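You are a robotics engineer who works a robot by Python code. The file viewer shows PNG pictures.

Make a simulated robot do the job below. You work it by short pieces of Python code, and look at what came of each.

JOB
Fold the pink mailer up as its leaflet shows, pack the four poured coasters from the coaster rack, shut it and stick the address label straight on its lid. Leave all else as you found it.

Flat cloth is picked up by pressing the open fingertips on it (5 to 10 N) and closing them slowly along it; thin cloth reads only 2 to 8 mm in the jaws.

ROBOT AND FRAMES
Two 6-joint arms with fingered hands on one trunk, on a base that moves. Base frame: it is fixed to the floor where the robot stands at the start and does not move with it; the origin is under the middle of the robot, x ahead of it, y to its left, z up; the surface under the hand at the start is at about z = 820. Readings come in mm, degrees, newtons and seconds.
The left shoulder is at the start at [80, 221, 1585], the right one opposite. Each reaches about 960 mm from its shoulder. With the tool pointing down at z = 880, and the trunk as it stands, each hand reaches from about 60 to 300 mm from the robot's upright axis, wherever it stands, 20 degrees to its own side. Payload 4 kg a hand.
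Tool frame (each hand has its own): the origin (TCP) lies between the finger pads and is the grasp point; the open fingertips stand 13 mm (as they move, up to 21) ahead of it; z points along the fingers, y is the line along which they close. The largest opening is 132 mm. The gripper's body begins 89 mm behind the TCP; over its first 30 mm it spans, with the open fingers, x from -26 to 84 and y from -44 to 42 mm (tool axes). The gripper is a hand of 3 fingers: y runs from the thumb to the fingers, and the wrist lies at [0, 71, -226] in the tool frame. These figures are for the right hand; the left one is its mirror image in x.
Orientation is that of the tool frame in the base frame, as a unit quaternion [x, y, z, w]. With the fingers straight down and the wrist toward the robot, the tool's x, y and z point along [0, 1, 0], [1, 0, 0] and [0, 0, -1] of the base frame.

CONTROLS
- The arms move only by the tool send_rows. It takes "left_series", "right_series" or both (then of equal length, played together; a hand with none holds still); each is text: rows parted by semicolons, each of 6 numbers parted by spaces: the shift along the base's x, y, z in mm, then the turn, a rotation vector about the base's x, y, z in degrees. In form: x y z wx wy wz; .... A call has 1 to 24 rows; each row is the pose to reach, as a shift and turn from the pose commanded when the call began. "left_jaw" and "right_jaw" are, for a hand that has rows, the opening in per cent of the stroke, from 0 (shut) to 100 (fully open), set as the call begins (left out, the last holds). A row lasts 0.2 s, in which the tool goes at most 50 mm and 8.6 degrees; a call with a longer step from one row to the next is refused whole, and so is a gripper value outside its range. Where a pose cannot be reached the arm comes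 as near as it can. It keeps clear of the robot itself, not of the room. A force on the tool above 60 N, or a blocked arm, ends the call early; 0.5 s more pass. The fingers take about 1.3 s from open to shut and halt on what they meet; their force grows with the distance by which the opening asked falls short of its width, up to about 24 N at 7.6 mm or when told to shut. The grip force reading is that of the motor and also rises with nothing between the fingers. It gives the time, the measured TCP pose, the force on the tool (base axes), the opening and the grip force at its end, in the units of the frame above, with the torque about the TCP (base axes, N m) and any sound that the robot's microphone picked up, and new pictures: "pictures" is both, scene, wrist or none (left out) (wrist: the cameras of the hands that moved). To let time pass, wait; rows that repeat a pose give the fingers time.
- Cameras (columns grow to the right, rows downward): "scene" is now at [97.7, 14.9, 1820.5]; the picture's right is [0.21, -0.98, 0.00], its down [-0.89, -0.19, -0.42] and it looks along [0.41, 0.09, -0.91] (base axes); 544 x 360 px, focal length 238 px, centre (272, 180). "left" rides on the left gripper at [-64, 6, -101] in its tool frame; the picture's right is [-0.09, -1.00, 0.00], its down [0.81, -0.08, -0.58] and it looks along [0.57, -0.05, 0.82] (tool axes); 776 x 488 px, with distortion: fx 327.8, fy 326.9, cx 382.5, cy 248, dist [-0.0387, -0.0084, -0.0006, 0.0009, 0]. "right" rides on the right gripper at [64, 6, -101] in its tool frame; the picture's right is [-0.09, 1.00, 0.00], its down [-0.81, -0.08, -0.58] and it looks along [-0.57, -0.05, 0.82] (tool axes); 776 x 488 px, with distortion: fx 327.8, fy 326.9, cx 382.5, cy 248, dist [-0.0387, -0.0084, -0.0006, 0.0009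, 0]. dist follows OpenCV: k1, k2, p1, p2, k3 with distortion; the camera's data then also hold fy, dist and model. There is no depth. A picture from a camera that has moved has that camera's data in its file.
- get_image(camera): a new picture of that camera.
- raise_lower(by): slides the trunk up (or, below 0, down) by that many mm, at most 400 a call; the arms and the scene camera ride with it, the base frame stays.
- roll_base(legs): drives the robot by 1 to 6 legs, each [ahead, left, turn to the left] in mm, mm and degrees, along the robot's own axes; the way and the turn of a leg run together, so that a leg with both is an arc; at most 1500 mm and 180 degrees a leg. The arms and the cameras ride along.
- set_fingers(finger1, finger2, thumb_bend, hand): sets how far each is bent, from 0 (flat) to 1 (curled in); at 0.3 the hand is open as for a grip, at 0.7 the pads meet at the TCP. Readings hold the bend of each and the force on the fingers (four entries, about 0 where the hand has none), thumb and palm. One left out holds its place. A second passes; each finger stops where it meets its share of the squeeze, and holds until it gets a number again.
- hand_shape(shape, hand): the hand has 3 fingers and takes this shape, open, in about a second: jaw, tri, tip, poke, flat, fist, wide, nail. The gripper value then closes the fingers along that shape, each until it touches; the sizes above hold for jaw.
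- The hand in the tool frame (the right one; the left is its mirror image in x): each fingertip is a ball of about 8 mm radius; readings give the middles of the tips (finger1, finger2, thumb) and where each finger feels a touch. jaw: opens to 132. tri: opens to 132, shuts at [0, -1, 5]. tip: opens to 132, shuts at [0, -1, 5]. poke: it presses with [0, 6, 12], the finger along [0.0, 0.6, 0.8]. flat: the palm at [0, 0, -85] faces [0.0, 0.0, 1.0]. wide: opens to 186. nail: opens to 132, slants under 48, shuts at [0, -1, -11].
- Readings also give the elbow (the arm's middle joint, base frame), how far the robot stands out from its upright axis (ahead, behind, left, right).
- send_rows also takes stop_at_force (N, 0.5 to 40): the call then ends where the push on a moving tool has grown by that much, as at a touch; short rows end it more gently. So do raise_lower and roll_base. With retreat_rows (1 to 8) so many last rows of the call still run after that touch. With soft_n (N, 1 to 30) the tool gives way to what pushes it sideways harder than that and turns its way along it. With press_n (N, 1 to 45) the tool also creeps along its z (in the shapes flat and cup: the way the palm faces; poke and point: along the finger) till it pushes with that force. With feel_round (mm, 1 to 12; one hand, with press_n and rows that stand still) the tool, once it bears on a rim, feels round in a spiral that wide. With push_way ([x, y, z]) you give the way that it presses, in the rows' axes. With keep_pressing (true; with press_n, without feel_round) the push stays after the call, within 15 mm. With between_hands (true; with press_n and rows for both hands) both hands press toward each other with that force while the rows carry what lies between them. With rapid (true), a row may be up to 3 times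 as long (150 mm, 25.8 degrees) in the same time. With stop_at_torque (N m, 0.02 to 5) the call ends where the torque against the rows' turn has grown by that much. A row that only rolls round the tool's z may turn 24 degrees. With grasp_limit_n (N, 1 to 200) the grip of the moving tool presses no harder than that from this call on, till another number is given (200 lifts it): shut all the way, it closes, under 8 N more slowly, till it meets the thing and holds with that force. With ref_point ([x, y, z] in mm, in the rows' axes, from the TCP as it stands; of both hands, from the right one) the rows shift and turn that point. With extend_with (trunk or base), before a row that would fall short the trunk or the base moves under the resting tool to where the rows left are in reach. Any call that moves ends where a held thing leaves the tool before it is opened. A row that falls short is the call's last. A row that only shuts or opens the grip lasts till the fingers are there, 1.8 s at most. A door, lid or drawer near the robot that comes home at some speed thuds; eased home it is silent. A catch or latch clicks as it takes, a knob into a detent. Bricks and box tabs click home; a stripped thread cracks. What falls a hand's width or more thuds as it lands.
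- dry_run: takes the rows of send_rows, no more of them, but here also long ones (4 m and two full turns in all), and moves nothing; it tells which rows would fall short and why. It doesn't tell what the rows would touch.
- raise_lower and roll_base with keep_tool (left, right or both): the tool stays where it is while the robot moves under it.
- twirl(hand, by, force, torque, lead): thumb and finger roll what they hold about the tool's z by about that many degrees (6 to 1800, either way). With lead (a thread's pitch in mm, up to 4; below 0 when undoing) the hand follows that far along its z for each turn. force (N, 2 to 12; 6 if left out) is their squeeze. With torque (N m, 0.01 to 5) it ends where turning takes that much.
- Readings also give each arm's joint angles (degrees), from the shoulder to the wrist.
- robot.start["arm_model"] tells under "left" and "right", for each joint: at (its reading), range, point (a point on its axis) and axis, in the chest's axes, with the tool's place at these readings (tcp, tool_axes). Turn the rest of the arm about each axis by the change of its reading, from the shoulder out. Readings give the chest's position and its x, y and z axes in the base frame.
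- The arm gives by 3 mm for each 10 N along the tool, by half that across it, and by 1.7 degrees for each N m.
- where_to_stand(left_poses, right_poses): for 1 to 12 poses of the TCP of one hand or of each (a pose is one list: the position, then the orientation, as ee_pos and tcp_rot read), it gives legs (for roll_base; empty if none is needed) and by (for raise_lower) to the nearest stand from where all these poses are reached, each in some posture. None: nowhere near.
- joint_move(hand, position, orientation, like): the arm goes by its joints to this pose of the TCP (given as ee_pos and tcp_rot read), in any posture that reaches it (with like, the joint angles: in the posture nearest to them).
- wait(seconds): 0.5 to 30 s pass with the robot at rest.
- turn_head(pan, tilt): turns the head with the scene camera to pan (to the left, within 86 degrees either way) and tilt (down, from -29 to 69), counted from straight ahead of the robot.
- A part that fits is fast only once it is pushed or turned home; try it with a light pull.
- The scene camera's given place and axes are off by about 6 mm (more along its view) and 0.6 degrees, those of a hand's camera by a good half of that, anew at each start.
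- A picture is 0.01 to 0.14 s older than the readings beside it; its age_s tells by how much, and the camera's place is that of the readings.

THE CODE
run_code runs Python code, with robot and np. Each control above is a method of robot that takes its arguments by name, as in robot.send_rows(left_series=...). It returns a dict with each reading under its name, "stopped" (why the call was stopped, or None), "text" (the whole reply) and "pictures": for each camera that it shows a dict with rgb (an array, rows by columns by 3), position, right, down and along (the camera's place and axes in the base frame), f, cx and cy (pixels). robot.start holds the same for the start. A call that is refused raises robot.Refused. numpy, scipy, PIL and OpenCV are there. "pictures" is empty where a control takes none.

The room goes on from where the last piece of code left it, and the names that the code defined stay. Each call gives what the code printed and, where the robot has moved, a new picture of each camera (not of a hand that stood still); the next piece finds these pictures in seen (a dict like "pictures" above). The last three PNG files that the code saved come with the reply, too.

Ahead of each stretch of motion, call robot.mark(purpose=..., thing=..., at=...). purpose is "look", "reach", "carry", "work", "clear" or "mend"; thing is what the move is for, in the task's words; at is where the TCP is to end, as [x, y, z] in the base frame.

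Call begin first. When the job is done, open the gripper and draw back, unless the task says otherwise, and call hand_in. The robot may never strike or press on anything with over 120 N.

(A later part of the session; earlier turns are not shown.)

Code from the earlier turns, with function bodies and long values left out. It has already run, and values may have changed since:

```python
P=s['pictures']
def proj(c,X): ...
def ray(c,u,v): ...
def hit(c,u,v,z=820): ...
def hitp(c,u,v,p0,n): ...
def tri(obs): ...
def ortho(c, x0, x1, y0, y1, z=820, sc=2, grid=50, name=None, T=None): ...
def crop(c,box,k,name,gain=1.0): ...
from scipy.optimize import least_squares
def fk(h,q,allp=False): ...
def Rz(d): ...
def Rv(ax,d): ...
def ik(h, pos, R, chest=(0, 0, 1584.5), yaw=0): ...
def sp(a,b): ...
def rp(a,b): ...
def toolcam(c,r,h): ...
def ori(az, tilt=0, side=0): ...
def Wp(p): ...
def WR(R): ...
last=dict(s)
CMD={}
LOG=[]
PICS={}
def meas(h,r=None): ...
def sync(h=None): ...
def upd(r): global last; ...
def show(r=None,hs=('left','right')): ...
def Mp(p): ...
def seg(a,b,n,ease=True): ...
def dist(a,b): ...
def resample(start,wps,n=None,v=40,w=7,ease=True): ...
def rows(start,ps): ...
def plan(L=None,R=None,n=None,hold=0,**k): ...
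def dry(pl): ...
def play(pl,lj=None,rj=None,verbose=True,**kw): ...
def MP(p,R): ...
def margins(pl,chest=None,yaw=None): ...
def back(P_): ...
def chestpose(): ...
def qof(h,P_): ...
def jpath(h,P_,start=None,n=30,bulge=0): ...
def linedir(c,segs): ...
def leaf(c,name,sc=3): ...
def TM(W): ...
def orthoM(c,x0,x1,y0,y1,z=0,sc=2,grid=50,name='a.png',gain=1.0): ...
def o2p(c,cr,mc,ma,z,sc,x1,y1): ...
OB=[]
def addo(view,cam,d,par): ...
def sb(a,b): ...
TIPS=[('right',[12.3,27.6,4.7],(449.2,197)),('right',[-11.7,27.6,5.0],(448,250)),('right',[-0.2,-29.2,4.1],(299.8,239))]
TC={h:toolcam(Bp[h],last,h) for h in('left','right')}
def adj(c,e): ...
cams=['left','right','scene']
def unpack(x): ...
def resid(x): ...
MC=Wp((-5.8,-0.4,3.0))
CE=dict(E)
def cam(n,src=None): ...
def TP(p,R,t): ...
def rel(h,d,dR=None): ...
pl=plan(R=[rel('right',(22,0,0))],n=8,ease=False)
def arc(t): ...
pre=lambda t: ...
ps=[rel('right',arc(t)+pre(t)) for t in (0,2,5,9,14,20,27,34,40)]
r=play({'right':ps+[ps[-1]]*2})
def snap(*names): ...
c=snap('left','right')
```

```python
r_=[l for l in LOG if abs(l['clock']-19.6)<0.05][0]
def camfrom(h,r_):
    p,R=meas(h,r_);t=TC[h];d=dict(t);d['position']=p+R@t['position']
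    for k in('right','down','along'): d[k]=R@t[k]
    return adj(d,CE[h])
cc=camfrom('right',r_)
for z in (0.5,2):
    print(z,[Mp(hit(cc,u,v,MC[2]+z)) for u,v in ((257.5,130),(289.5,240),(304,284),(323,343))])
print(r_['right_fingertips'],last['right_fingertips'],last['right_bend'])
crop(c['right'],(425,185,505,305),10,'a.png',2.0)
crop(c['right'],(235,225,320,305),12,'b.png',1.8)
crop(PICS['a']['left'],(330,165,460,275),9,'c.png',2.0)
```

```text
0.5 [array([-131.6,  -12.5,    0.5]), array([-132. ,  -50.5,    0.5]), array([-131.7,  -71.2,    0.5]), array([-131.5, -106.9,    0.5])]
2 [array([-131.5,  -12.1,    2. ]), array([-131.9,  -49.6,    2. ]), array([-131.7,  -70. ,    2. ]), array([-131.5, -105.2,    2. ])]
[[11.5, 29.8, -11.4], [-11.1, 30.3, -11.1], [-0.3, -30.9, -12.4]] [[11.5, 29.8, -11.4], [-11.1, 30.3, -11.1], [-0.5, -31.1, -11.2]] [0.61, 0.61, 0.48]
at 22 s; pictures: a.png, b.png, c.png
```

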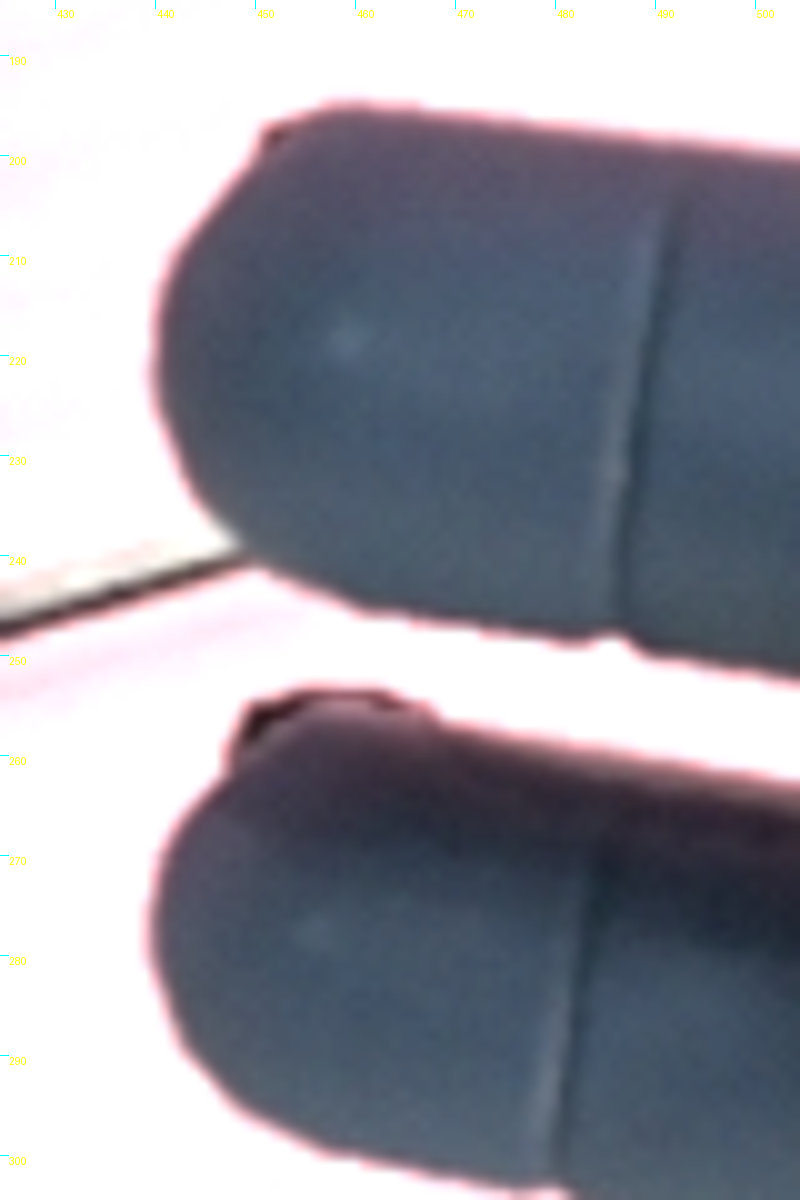

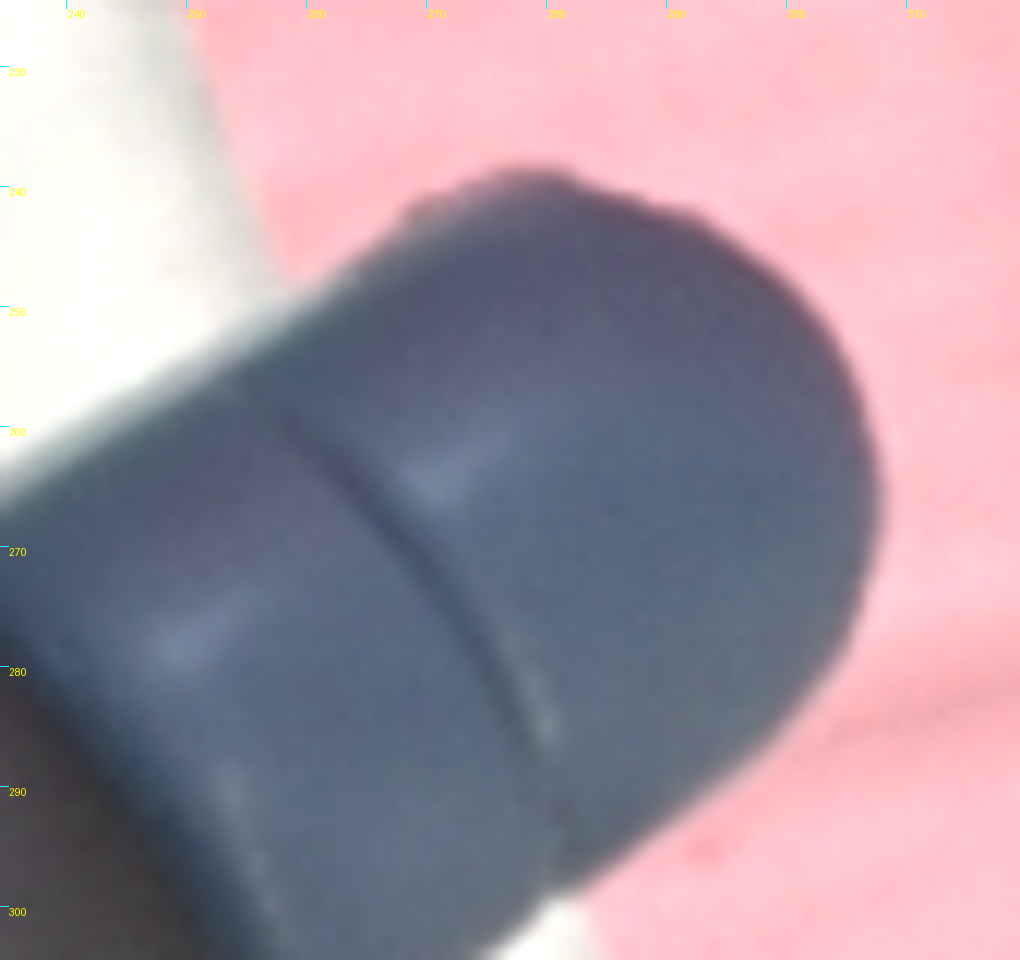

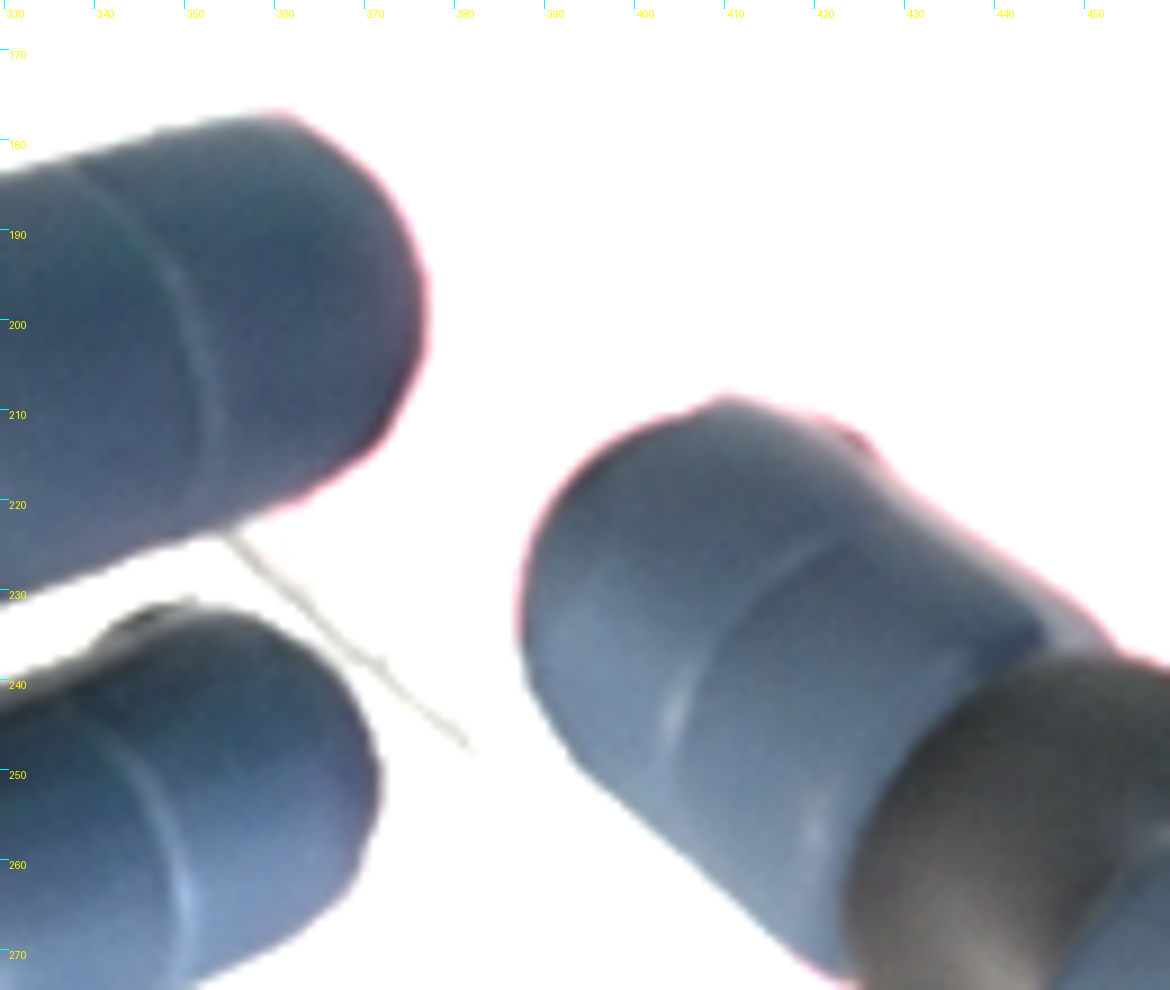

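```python
def blob(cimg,u,v,r=6):
    a=cimg['rgb'].astype(float)[int(v)-r:int(v)+r+1,int(u)-r:int(u)+r+1,1];w=np.clip(np.median(a)-a-4,0,None)
    yy,xx=np.mgrid[-r:r+1,-r:r+1];return (int(u)+(w*xx).sum()/w.sum(),int(v)+(w*yy).sum()/w.sum())
PICS['d']={'right':robot.get_image(camera='right')['pictures']['right'],'left':robot.get_image(camera='left')['pictures']['left']}
for v,pts in (('b',dict(p1=(239,67),p2=(221,163),p3=(165,216))),('c',dict(p1=(294,75),p2=(262,195),p3=(190,255))),('d',dict(p1=(180,116),p2=(162,234),p3=(94,289),pT=(481,376)))):
    addo(v,'right',{k:blob(PICS[v]['right'],*uv) for k,uv in pts.items()},None)
addo('c','right',dict(pT=blob(PICS['c']['right'],506,337,4)),None)
addo('a','right',dict(p3=blob(PICS['a']['right'],178,188)),None)
addo('c','left',dict(sLN=(484,137.3),tLF=(522,40),sRN=(130,68.5),sRF=(160.3,180)),None)
TIPS+= [('right',[11.5,29.8,-11.4],(464,219)),('right',[-11.1,30.3,-11.1],(461,277.5)),('right',[-0.5,-31.1,-11.2],(284.5,264.5))]
names=sorted({o[2] for o in OB});views=sorted({(o[0],o[1]) for o in OB})
X0=[]
for n_ in names:
    o=[(PICS[v][c_],*uv) for v,c_,k,uv in OB if k==n_]
    X0.append(tri(o)[0] if len(o)>1 else hit(*o[0],821))
sol=least_squares(resid,np.r_[np.zeros(18+6*len(views)),np.ravel(X0),820],loss='soft_l1')
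E,V,X,zt=unpack(sol.x);print('table',zt,'cost',sol.cost,len(sol.fun))
cov=np.linalg.inv(sol.jac.T@sol.jac);print('sd',np.sqrt(cov[-1,-1]))
for c_ in cams: print(c_,np.round(E[c_],2).tolist())
for v in views: print(v,np.round(V[v],2).tolist())
for h,t,uv in TIPS: print(proj(adj(TC[h],E[h]),t)-uv)
for n_,x in zip(names,X): print(n_,Mp(x),sum(o[2]==n_ for o in OB))
```

```text
table 822.3291399811179 cost 504.53356749034833 339
sd 1.1668735978851812
left [2.56, -2.41, -1.47, 0.08, 0.01, -0.24]
right [2.11, -0.78, -0.58, 0.32, -0.01, 0.15]
scene [-0.39, 1.38, 8.25, -0.91, -0.31, 0.1]
('0', 'scene') [-0.0, 0.02, 0.06, -0.01, 0.0, -0.0]
('a', 'left') [-0.0, -0.17, -0.05, -0.01, 0.02, -0.0]
('a', 'right') [0.73, 0.31, -0.83, -0.03, 0.01, 0.1]
('b', 'left') [0.06, -0.21, -0.12, 0.05, -0.06, 0.01]
('b', 'right') [0.1, -0.45, 0.3, 0.05, 0.01, -0.05]
('b', 'scene') [-0.01, 0.01, 0.02, 0.0, -0.01, 0.01]
('c', 'left') [0.09, 0.24, 0.07, -0.03, 0.04, -0.03]
('c', 'right') [-0.36, -0.23, -0.07, 0.01, -0.01, -0.0]
('d', 'right') [0.02, 0.38, 0.68, -0.01, -0.0, -0.0]
[-0.5 -1.1]
[-0.6  0.6]
[-1.   0.3]
[0.3 1.2]
[ 1.6 -2.6]
[-0.   0.2]
BL [  84.7 -213.     0.2] 4
BR [ -96.4 -605.5   -3.4] 2
d1 [ -94.2 -266.5    1. ] 3
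d2 [-197.3 -317.1    3.9] 2
eLB [114.6 168.1   1.3] 1
eRB [ 115.3 -165.5    1.7] 2
eRF [-116.8 -164.6    3.6] 3
iLF [ 57.9 248.2   3.7] 2
iRF [  59.9 -247.4    1.5] 4
iRN [ -61.2 -246.2    2.1] 5
l1 [-127.6 -245.7   73.6] 4
l2 [-195.1 -282.    73.9] 3
l3 [ -73.7 -347.5   74. ] 3
l4 [-141.2 -383.2   74.2] 4
nL [-135.    11.6    3.4] 2
nR [-135.2   -9.8    4. ] 2
oRN [ -69.  -174.     2.9] 3
p1 [-143.3  -10.8   -0.7] 3
p2 [-169.2  -56.6   -0.7] 3
p3 [-207.8  -75.    -0.7] 4
pF [ 238.1 -184.9   -0.7] 2
pG [ 162.4 -172.1   -0.7] 4
pK [-157.3 -285.4   -0.7] 3
pP [ 108.3 -174.1   -0.7] 3
pT [  10.9 -268.4   -0.7] 7
sLF [ 34.6 103.1   0.5] 4
sLN [-35.3 102.9   0.5] 4
sRF [  35.2 -100.6    0.9] 5
sRN [ -35.  -100.9    0.7] 6
tLB [ 68.  107.1   0.5] 2
tLF [-68.3 106.9   0.6] 3
tRB [  68.8 -104.4    0.6] 3
tRF [ -67.8 -104.5    0.7] 2
wL [234.8 157.    1.6] 3
wR [ 236.3 -153.8    1.4] 4
at 22 s; pictures: none, as the robot has not moved
```

```python
CE=dict(E);PT=dict(zip(names,X));MC=Wp((0.7,0.5,-0.7));MA=11.9;print(MC)
sync();th=np.array([-0.4,-31,-11.5])
robot.mark(purpose='mend',thing='pink mailer, front wall',at=list(TP((-142,-42,9),ori(0,33),th)[0]))
pl=plan(R=[TP((-140,-48,35),ori(0,29),th),TP((-143,-42,14),ori(0,33),th)],v=14,w=4);margins(pl)
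pl['left']=[CMD['left']]*len(pl['right'])
r=play({'right':pl['right']})
r=play({'left':[CMD['left']]*3},press_n=22,push_way=[0,0,-1],keep_pressing=True)
sync('right');z=Mp(CMD['right'][0]+CMD['right'][1]@th)
r=play(plan(R=[rel('right',(-140.5-z[0],0,5-z[2]))],n=5,ease=False),stop_at_force=2.5)
```

```text
[565.7 186.3 822.3]
right [4, 8, 13, 18, 21]
t 23.4 stopped: None
  right W [464.7 122.3 845.2] M [-112.   -41.8   22.9] err [-1.2 -0.5  1.7] 0.2deg F [0.6 0.2 0.7] open 42.5 grip 0.1 [0.0, 0.0, 0.1, 0.1, 0.0, 0.1]
     tipsM [array([-93.2, -30.4,  48.7]), array([-92.7, -53. ,  48.7]), array([-144.2,  -42.3,   15.3])] q [-31. -11.   0.  98.   3. -94.  26.]
   ["right joints allow a turn about the tool's z of: [130.0, -210.0]"]
t 24.1 stopped: None
  left W [550.1 259.  833.7] M [-0.3 74.3 11.4] err [0. 0. 0.] 0.0deg F [-4.2 -1.9 21.5] open 0.1 grip 24.7 [0.0, 0.0, 0.0, 0.0, 0.0, 0.1]
     tipsM [array([-12.3,  71.3,   9.4]), array([12.2, 71.4,  9.4]), array([-0.2, 73.9, 10.9])] q [-17.  10.   0.  74. -16. -91. -67.]
   ["left joints allow a turn about the tool's z of: [90.0, -250.0]"]
t 25.7 stopped: None
  right W [467.5 123.6 837. ] M [-109.   -41.2   14.7] err [-0.7 -0.2  2.4] 0.3deg F [ 0.1 -0.7  2.5] open 42.6 grip 0.0 [0.0, 0.1, 0.0, 0.1, 1.6, 0.0]
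     tipsM [array([-90.1, -29.7,  40.4]), array([-89.6, -52.3,  40.5]), array([-140.8,  -41.4,    8.5])] q [-31. -10.   0.  96.   3. -92.  26.]
   ["right joints allow a turn about the tool's z of: [130.0, -210.0]"]
at 26 s; pictures: scene, right
```

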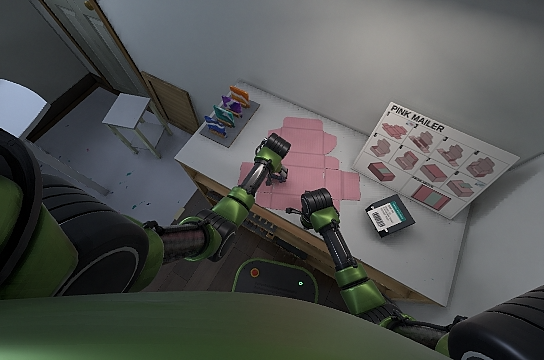

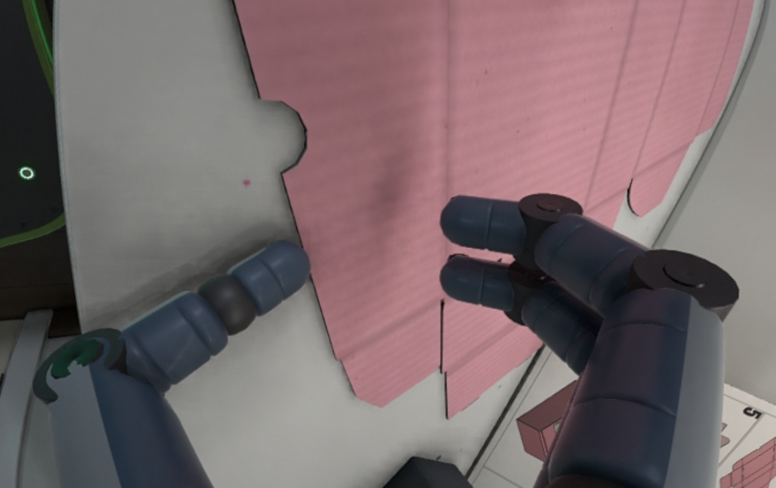

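```python
fw=Rz(MA)@[1,0,0]
ps=[rel('right',d) for d in [(2,0,0),(4,0,0),(5,0,0),(5,0,0),(5,0,0),(5,0,0),(5,0,1),(5,0,2),(5,0,3.5),(5,0,5),(5,0,7),(5.3,0,9.5),(5.7,0,12),(6,0,14)]]
robot.mark(purpose='work',thing='pink mailer, front wall',at=list(ps[-1][0]))
r=play({'right':ps},press_n=7,push_way=list(fw));show(r,('left',))
c=snap('right');crop(c['right'],(160,60,480,420),3,'a.png',1.3)
```

```text
t 29.1 stopped: None
  right W [477.2 123.4 848.5] M [-99.5 -43.3  26.2] err [0. 0. 0.] 0.0deg F [-6.2 -1.3 -1.1] open 43.6 grip 0.1 [0.0, 0.0, 0.1, 0.0, 6.6, 0.0]
     tipsM [array([-80.6, -31.8,  51.8]), array([-80.1, -54.4,  51.9]), array([-133.4,  -43.3,   18.4])] q [-30.  -9.   0.  97.   3. -95.  24.]
   ["right joints allow a turn about the tool's z of: [130.0, -200.0]"]
t 29.1 stopped: None
  left W [550.6 260.1 833. ] M [ 0.5 75.3 10.7] err [ 0.5  1.1 -0.7] 0.3deg F [-1.5  0.8 20.6] open 0.1 grip 24.0 [0.0, 0.0, 0.0, 0.0, 0.1, 0.0]
     tipsM [array([-11.5,  72.2,   8.6]), array([13. , 72.4,  8.8]), array([ 0.6, 74.9, 10.2])] q [-17.  10.   0.  74. -16. -91. -67.]
   ["right joints allow a turn about the tool's z of: [130.0, -200.0]"]
at 29 s; pictures: scene, right, a.png
```

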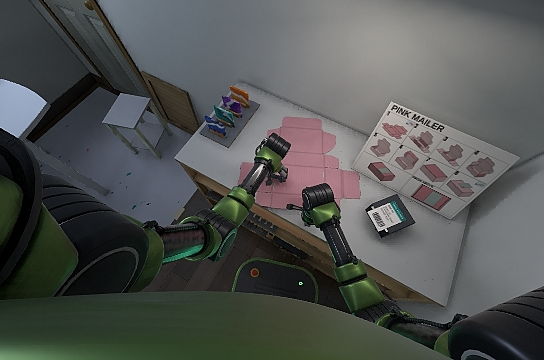

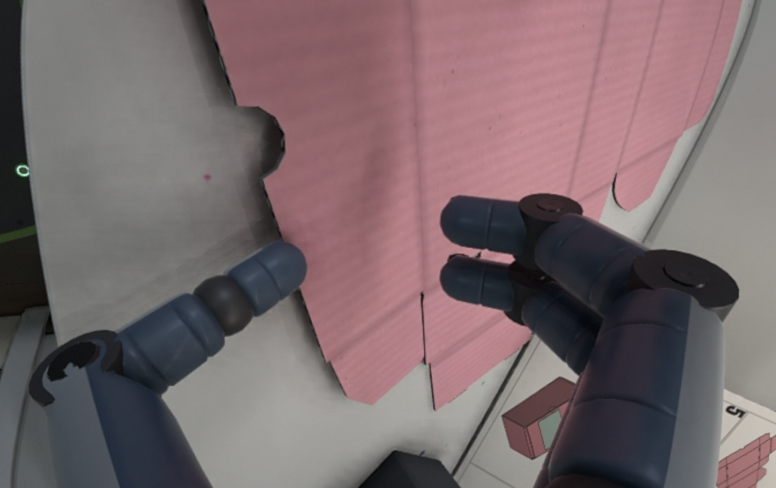

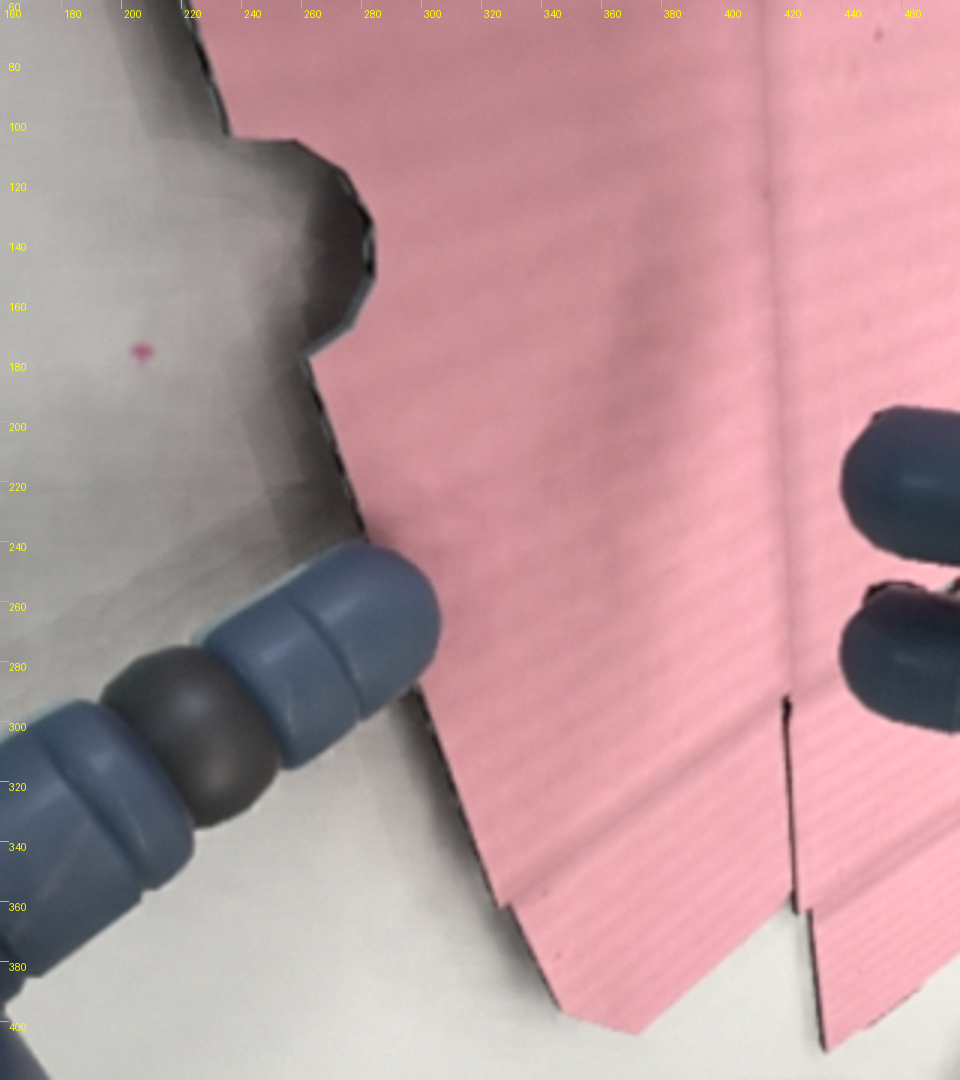

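```python
def indir(t): t=np.radians(t);return list(Rz(MA)@[np.cos(t),0,-np.sin(t)])
sync('right')
ps=[rel('right',arc(t)-arc(8.5)) for t in (11,15,20,25,30)]
robot.mark(purpose='work',thing='pink mailer, front wall',at=list(rel('right',arc(52)-arc(8.5))[0]))
r=play({'right':ps},press_n=6.5,push_way=indir(12))
ps=[rel('right',arc(t)-arc(30)) for t in (35,41,47,52,52)]
r=play({'right':ps},press_n=6,push_way=indir(35));show(r,('left',))
```

```text
t 30.6 stopped: None
  right W [492.8 130.  872.3] M [-82.9 -40.1  50. ] err [0. 0. 0.] 0.0deg F [ 0.6 -0.2  0.3] open 42.9 grip 0.1 [0.0, 0.1, 0.1, 0.1, 0.1, 0.0]
     tipsM [array([-64.1, -28.6,  75.8]), array([-63.6, -51.3,  75.8]), array([-115.6,  -40.5,   43.3])] q [-29.  -7.   0. 100.   3. -99.  24.]
   ["right joints allow a turn about the tool's z of: [130.0, -200.0]"]
t 32.0 stopped: None
  right W [516.7 134.5 887.9] M [-58.6 -40.6  65.6] err [0. 0. 0.] 0.0deg F [-0.4 -0.5 -0.2] open 42.9 grip 0.1 [0.0, 0.0, 0.0, 0.1, 0.0, 0.0]
     tipsM [array([-39.8, -29.2,  91.4]), array([-39.3, -51.8,  91.4]), array([-91.2, -41. ,  58.9])] q [ -28.   -4.    0.   99.    3. -101.   22.]
   ["right joints allow a turn about the tool's z of: [130.0, -200.0]"]
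t 32.0 stopped: None
  left W [550.6 260.1 832.9] M [ 0.5 75.3 10.6] err [ 0.5  1.1 -0.8] 0.2deg F [-1.9 -0.1 23.1] open 0.1 grip 23.8 [0.0, 0.0, 0.0, 0.0, 0.1, 0.1]
     tipsM [array([-12.2,  71.5,   9.3]), array([13. , 72.3,  8.6]), array([ 0.6, 74.9, 10.1])] q [-17.  10.   0.  74. -16. -91. -67.]
   ["right joints allow a turn about the tool's z of: [130.0, -200.0]"]
at 32 s; pictures: scene, right
```

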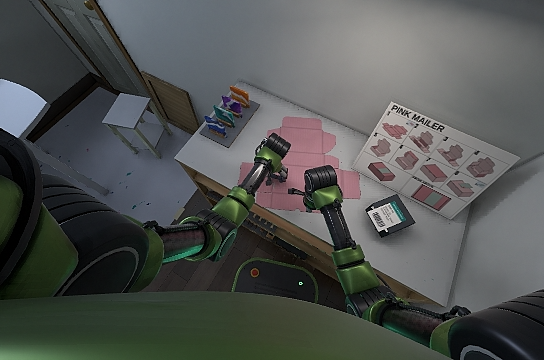

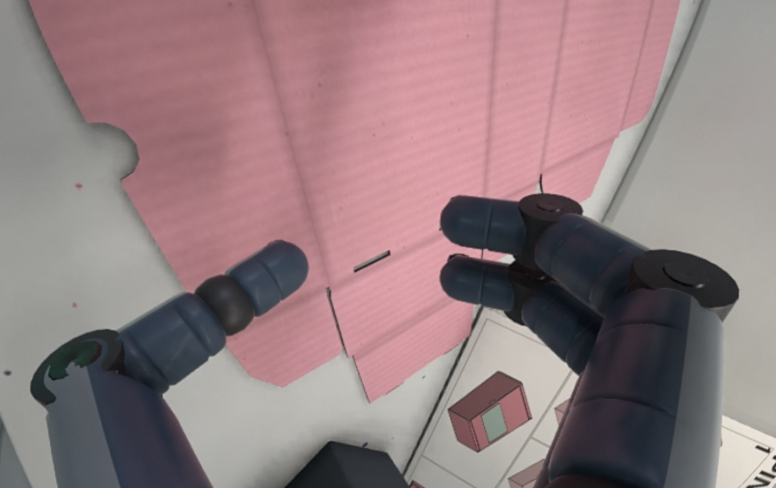

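```python
c=snap('right','left')
orthoM(c['right'],-200,80,-200,30,z=1.3,sc=4,name='a.png',gain=1.2,grid=20)
orthoM(c['left'],-120,140,-200,200,z=1.3,sc=3,name='c.png',gain=1.0,grid=20)
print(Mp(c['right']['position']))
for l in LOG[-3:]: print(l['clock'],l['right_force'],l['right_moment'],l['right_fingertips'][2])
```

```text
[-104.8   24.5  154.4]
29.1 [-5.8, -2.5, -1.1] [-0.03, 0.06, 0.07] [0.0, -32.7, -11.7]
30.6 [0.6, -0.1, 0.3] [-0.03, 0.0, 0.0] [-0.5, -31.0, -12.2]
32.0 [-0.3, -0.6, -0.2] [-0.02, 0.0, -0.02] [-0.5, -31.0, -12.2]
at 32 s; pictures: a.png, c.png
```

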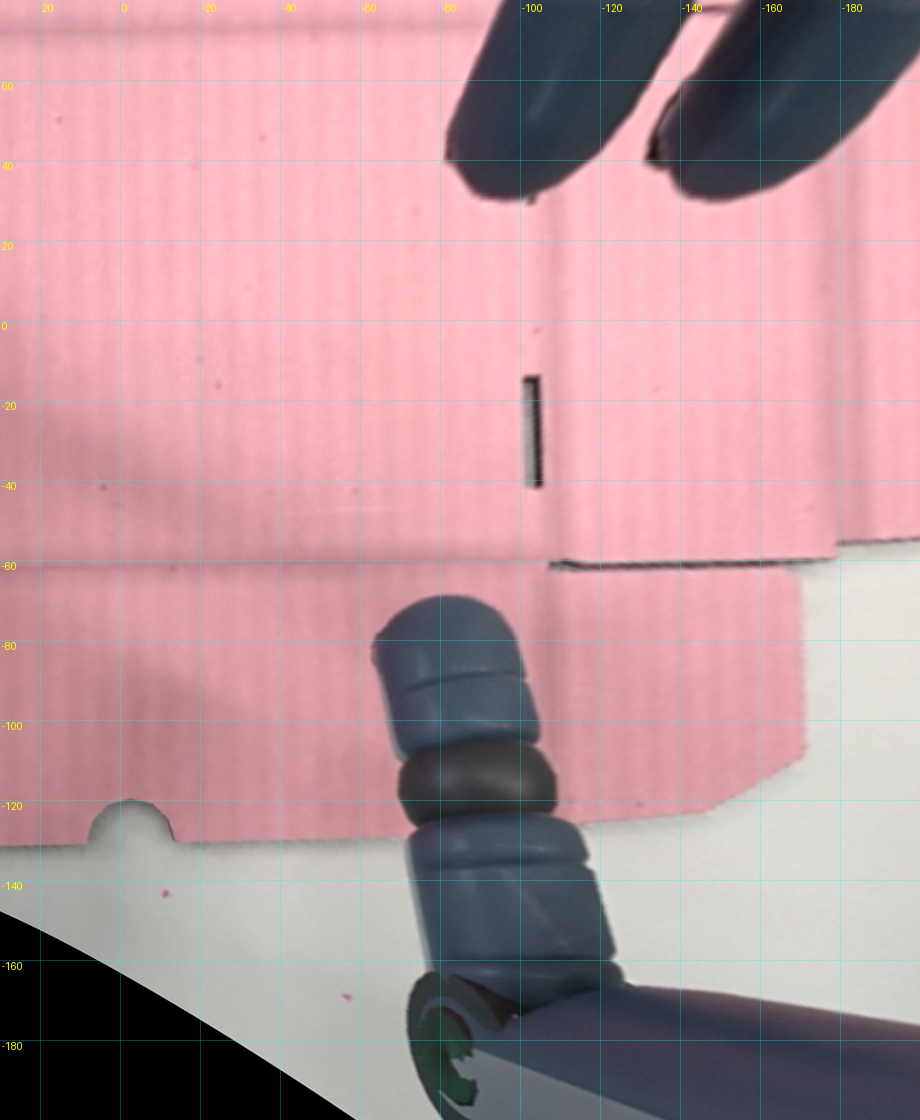

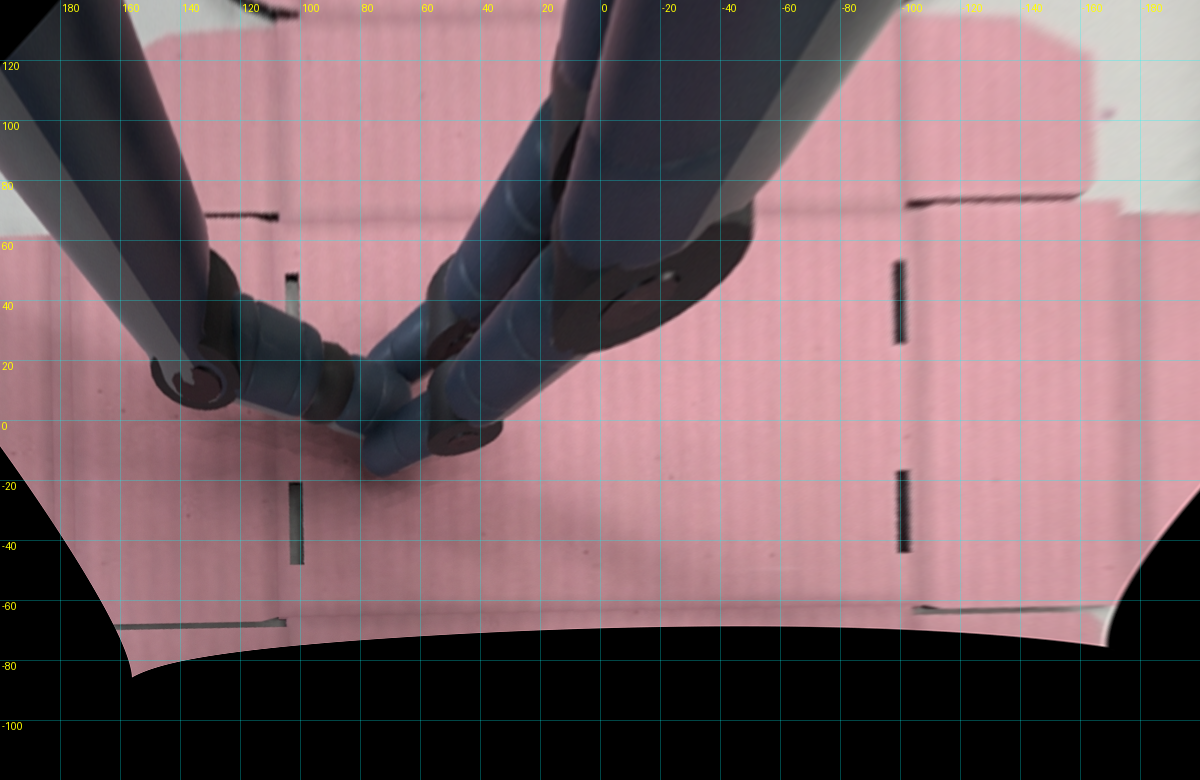

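```python
MC=Wp((3.7,0.3,0));MA=13.15
def edgepts(cimg,pts,z):
    return np.array([hit(cimg,u,v,z) for u,v in pts])
cc=cam('right',PICS['c']);crop(cc,(130,0,230,330),4,'a.png',1.5)
g=cc['rgb'].astype(float).mean(2)
pts=[(150+np.argmax(np.diff(g[v,150:190]))+.5,v) for v in (10,60,110,160,215,260,300)];print(pts)
e1=edgepts(cc,pts,MC[2]);print(e1)
cc=cam('right',PICS['a']);g=cc['rgb'].astype(float).mean(2)
pts=[(145+np.argmax(np.diff(g[v,145:195]))+.5,v) for v in (10,80,150,220,280)];print(pts)
e2=edgepts(cc,pts,MC[2]);print(e2)
cc=cam('left',P);e3=edgepts(cc,[(369,2),(345,105),(313.5,254)],MC[2]);print(e3)
ee=np.r_[e1,e2,e3];k=np.polyfit(ee[:,1],ee[:,0],1);print(k*1000,np.degrees(np.arctan(k[0])),ee[:,0]-np.polyval(k,ee[:,1]))
cs_=cam('scene',P);print('rack',[hit(cs_,u,v,MC[2]+8) for u,v in ((193.3,146),(164,135.5),(220,104.5))])
print('printer',PT['d1'],PT['d2'],PT['l1'],PT['l2'],PT['l3'],PT['l4'])
```

```text
[(np.float64(172.5), 10), (np.float64(168.5), 60), (np.float64(167.5), 110), (np.float64(166.5), 160), (np.float64(166.5), 215), (np.float64(166.5), 260), (np.float64(168.5), 300)]
[[386.6 164.1 822.3]
 [383.1 148.6 822.3]
 [380.  131.9 822.3]
 [376.3 113.4 822.3]
 [371.8  90.4 822.3]
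 [367.5  69.1 822.3]
 [363.8  47.5 822.3]]
[(np.float64(157.5), 10), (np.float64(162.5), 80), (np.float64(169.5), 150), (np.float64(177.5), 220), (np.float64(184.5), 280)]
[[ 353.7    8.4  822.3]
 [ 345.4  -33.   822.3]
 [ 336.5  -79.4  822.3]
 [ 326.  -133.   822.3]
 [ 315.  -186.6  822.3]]
[[456.  513.9 822.3]
 [469.5 581.6 822.3]
 [496.8 728.  822.3]]
[   199.7 353060.5] 11.291115687298594 [ 0.8  0.4  0.6  0.6  0.7  0.7  1.3 -1.1 -1.  -0.7 -0.5 -0.8  0.4  0.3 -1.6]
rack [array([621.8, 524.3, 830.3]), array([648.8, 687. , 830.3]), array([893.6, 474.7, 830.3])]
printer [526.9 -94.3 824. ] [ 436.2 -164.9  826.9] [490.  -80.8 896.6] [ 431.3 -130.   896.9] [ 563.4 -169.6  897. ] [ 504.5 -218.2  897.2]
at 32 s; pictures: a.png
```

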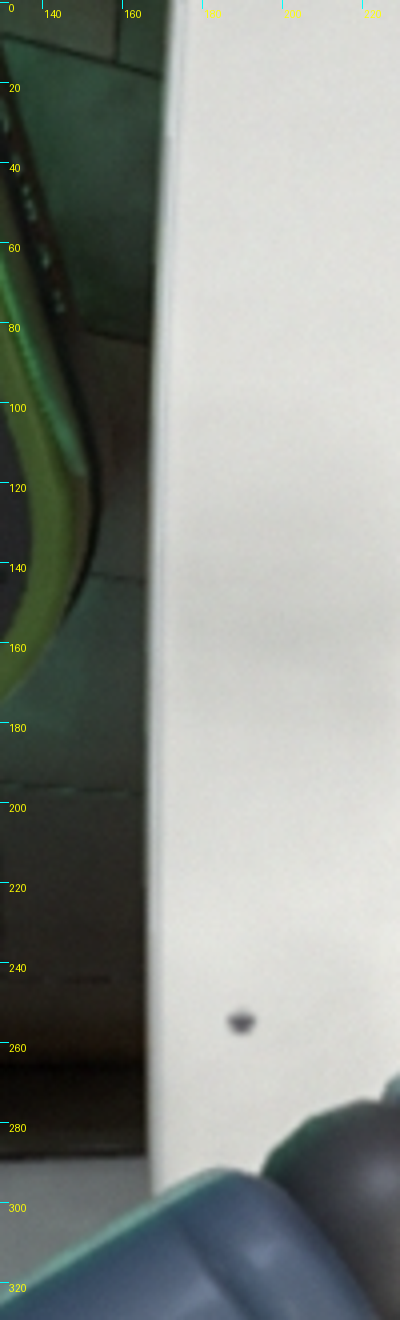

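```python
EK=k.copy()
def edge_d(p): return (p[0]-np.polyval(EK,p[1]))/np.hypot(1,EK[0])
MC2=np.array([np.polyval(EK,220)+42*np.hypot(1,EK[0]),220,MC[2]]);MA2=-11.3;print(MC2)
tests=[('right',(-30,-85,15),ori(0,33)),('right',(-100,-40,10),ori(0,45)),('right',(-20,-40,65),ori(0,40)),('right',(-68,-40,50),ori(0,0)),('right',(-68,-40,100),ori(0,10)),('right',(0,-40,12),ori(90,20)),
('right',(-50,-220,10),ori(90,40)),('right',(0,-105,40),ori(90,0)),('right',(0,-105,120),ori(90,30)),('right',(68,0,240),ori(0,60)),
('left',(-50,220,10),ori(-90,40)),('left',(0,105,40),ori(-90,0)),('left',(0,105,120),ori(-90,30)),('left',(100,120,20),ori(-90,45)),('left',(250,90,20),ori(-90,45)),('left',(0,75,10),ori(-90,22)),('left',(0,90,190),ori(-90,60))]
for st in ((59,134,6.1,1500),(59,134,6.1,1570),(0,280,-11,1500),(0,280,-11,1570),(20,200,-5,1540)):
    out=[]
    for h,p,R in tests:
        o=ik(h,MC2+Rz(MA2)@np.array(p),Rz(MA2)@R,(st[0],st[1],st[3]),st[2]);out.append(int([m for q,m in o if q[5]<=0][0]) if o else None)
    print(st,out)
for h,p,R in tests:
    o=ik(h,MC2+Rz(MA2)@np.array(p),Rz(MA2)@R,(59,134,1500),6.1);print(h,p,[q.round() for q,m in o if q[5]<=0])
```

```text
[439.8 220.  822.3]
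(59, 134, 6.1, 1500) [25, 32, 21, 1, 0, 11, 35, -6, 4, 8, 31, 20, 13, 34, None, 29, 1]
(59, 134, 6.1, 1570) [37, 36, 33, 11, 10, 23, 40, 4, 16, 19, 43, 30, 24, 34, None, 40, 11]
(0, 280, -11, 1500) [22, 36, 21, -9, -10, 19, 31, 7, 8, 15, 31, 10, 10, 35, None, 23, 6]
(0, 280, -11, 1570) [34, 48, 33, 2, 0, 32, 43, 17, 20, 26, 43, 20, 21, 37, None, 35, 17]
(20, 200, -5, 1540) [30, 41, 28, 1, 0, 22, 39, 6, 12, 18, 38, 21, 18, 42, None, 33, 9]
right (-30, -85, 15) [array([-47., -13.,   0.,  99.,   6., -89.,  64.])]
right (-100, -40, 10) [array([-71., -10.,   0.,  92.,  -5., -82.,  89.])]
right (-20, -40, 65) [array([-53.,  -9.,   0., 102.,   0., -93.,  71.])]
right (-68, -40, 50) [array([ -37.,   -0.,    0.,   92.,   35., -113.,   62.])]
right (-68, -40, 100) [array([ -42.,   -4.,    0.,  105.,   29., -115.,   69.])]
right (0, -40, 12) [array([ -36.,   -1.,    0.,   89.,  -12., -103.,  -37.])]
right (-50, -220, 10) [array([  5., -30.,   0., 108.,  -0., -78., -77.])]
right (0, -105, 40) [array([ -38.,    0.,    0.,   90.,  -26., -122.,  -42.])]
right (0, -105, 120) [array([ -24.,  -14.,    0.,  117.,   -8., -110.,  -51.])]
right (68, 0, 240) [array([ -53.,    1.,    0.,  114.,  -19., -107.,   63.])]
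left (-50, 220, 10) [array([  21.,    1.,    0.,   82.,   -0.,  -83., -128.])]
left (0, 105, 40) [array([-24.,  -4.,   0.,  94., -40., -94., -85.])]
left (0, 105, 120) [array([  -4.,   -3.,    0.,  107.,  -10., -102., -106.])]
left (100, 120, 20) [array([   2.,   17.,    0.,   62.,    5.,  -80., -110.])]
left (250, 90, 20) []
left (0, 75, 10) [array([-14.,  -4.,   0.,  91., -18., -86., -92.])]
left (0, 90, 190) [array([   9.,    2.,    0.,  104.,   19., -114., -110.])]
at 32 s; pictures: none, as the robot has not moved
```

```python
sync();th=np.array([-0.5,-31,-12])
robot.mark(purpose='reach',thing='pink mailer, floor',at=list(TP((-20,-78,10),ori(0,33),th)[0]))
r=play(plan(R=[TP((-40,-70,40),ori(0,33),th),TP((-20,-78,10),ori(0,33),th)],v=18,w=4))
sync('left')
MC1=MC.copy();MA1=MA
H0={h:CMD[h] for h in CMD}
def carried(h,t,P0=None):
    c_=MC1+(MC2-MC1)*t;Rr=Rz((MA2-MA1)*t);p,R=H0[h]
    return (c_+Rr@(p-MC1),Rr@R)
robot.mark(purpose='carry',thing='pink mailer, slide to the bench edge',at=list(carried('right',1)[0]))
ts=[0,0,0,0.02,0.06,0.11,0.17,0.24,0.31,0.38,0.45,0.5]
pl={h:[carried(h,t) for t in ts] for h in('left','right')};margins(pl);d=dry({h:[carried(h,t) for t in (.25,.5,.75,1)] for h in('left','right')})
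if 'every row is in reach' in d['text']: r=play(pl,press_n=10,push_way=[0,0,-1])
```

```text
t 34.4 stopped: None
  right W [600.9 115.1 839.1] M [ 14.4 -77.6  16.8] err [ 1.8  0.3 -0. ] 0.2deg F [ 0.2 -0.1  0. ] open 42.9 grip 0.0 [0.0, 0.1, 0.0, 0.0, 0.1, 0.1]
     tipsM [array([ 33.3, -66.1,  42.5]), array([ 33.8, -88.7,  42.6]), array([-18.3, -78. ,  10.3])] q [-19.   6.   0.  79.   2. -92.  12.]
   ["right joints allow a turn about the tool's z of: [150.0, -190.0]"]
left [24, 24, 24, 24, 24, 24, 24, 24, 25, 25, 26, 26]
right [22, 22, 22, 22, 22, 22, 22, 22, 22, 22, 22, 22]
every row is in reach
left fingertips at the last pose, as now bent (base frame): [[439.0, 293.0, 823.0], [463.0, 288.0, 822.0], [452.0, 293.0, 823.0]]
right fingertips at the last pose, as now bent (base frame): [[460.0, 149.0, 864.0], [455.0, 125.0, 864.0], [407.0, 147.0, 831.0]]
t 37.4 stopped: None
  left W [503.4 279.  833.6] M [-43.3 104.2  11.3] err [0. 0. 0.] 0.0deg F [ 2.7 -0.5  9.7] open 0.1 grip 23.9 [0.1, 0.0, 0.0, 0.1, 0.1, 0.0]
     tipsM [array([-56.5, 103.4,  10. ]), array([-31.8,  98.4,   9.4]), array([-42.9, 103.2,  10.7])] q [-15.   2.   0.  84. -17. -89. -80.]
  right W [523.1 127.  838. ] M [-58.7 -48.3  15.7] err [0. 0. 0.] 0.0deg F [ 5.2 -2.8 14.3] open 42.4 grip 0.1 [0.0, 0.1, 0.0, 0.0, 14.0, 0.1]
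     tipsM [array([-37.8, -41.1,  41.5]), array([-42. , -63.4,  41.4]), array([-89.8, -41.4,   9.4])] q [-28.  -2.   0.  89.   4. -92.  33.]
   ["left joints allow a turn about the tool's z of: [80.0, -60.0]", "right joints allow a turn about the tool's z of: [120.0, -210.0]"]
at 37 s; pictures: scene, right, left
```

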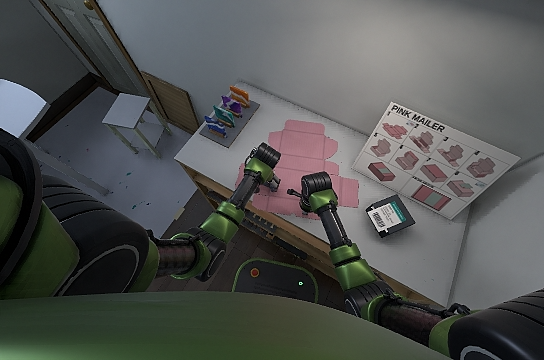

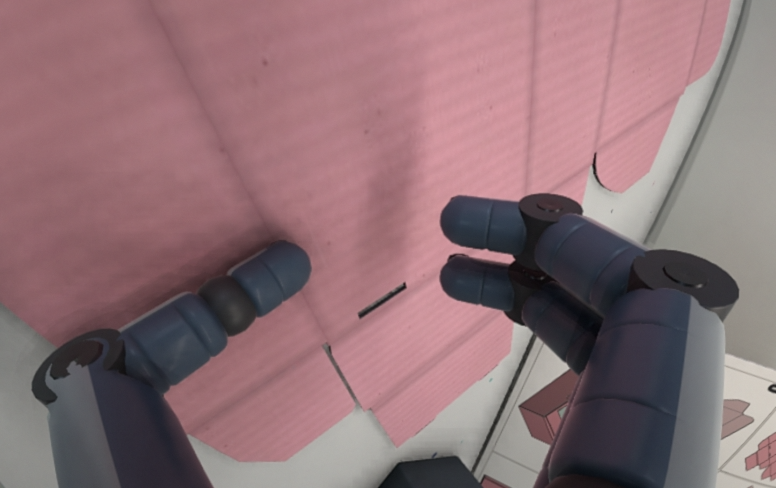

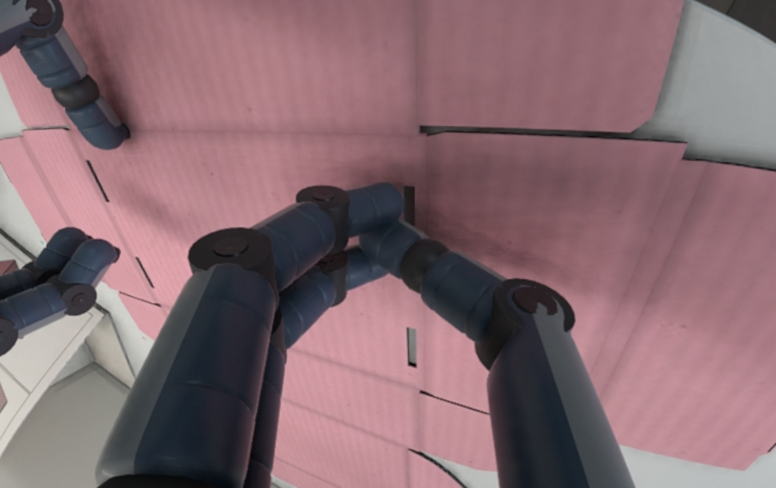

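```python
c=snap('right','left')
orthoM(c['left'],-160,180,-260,260,z=1.3,sc=2.8,name='a.png',gain=1.0,grid=20)
orthoM(c['right'],-200,140,-260,60,z=1.3,sc=3,name='b.png',gain=1.2,grid=20)
crop(c['left'],(20,60,150,330),5,'c.png',1.8)
```

```text
at 37 s; pictures: a.png, b.png, c.png
```

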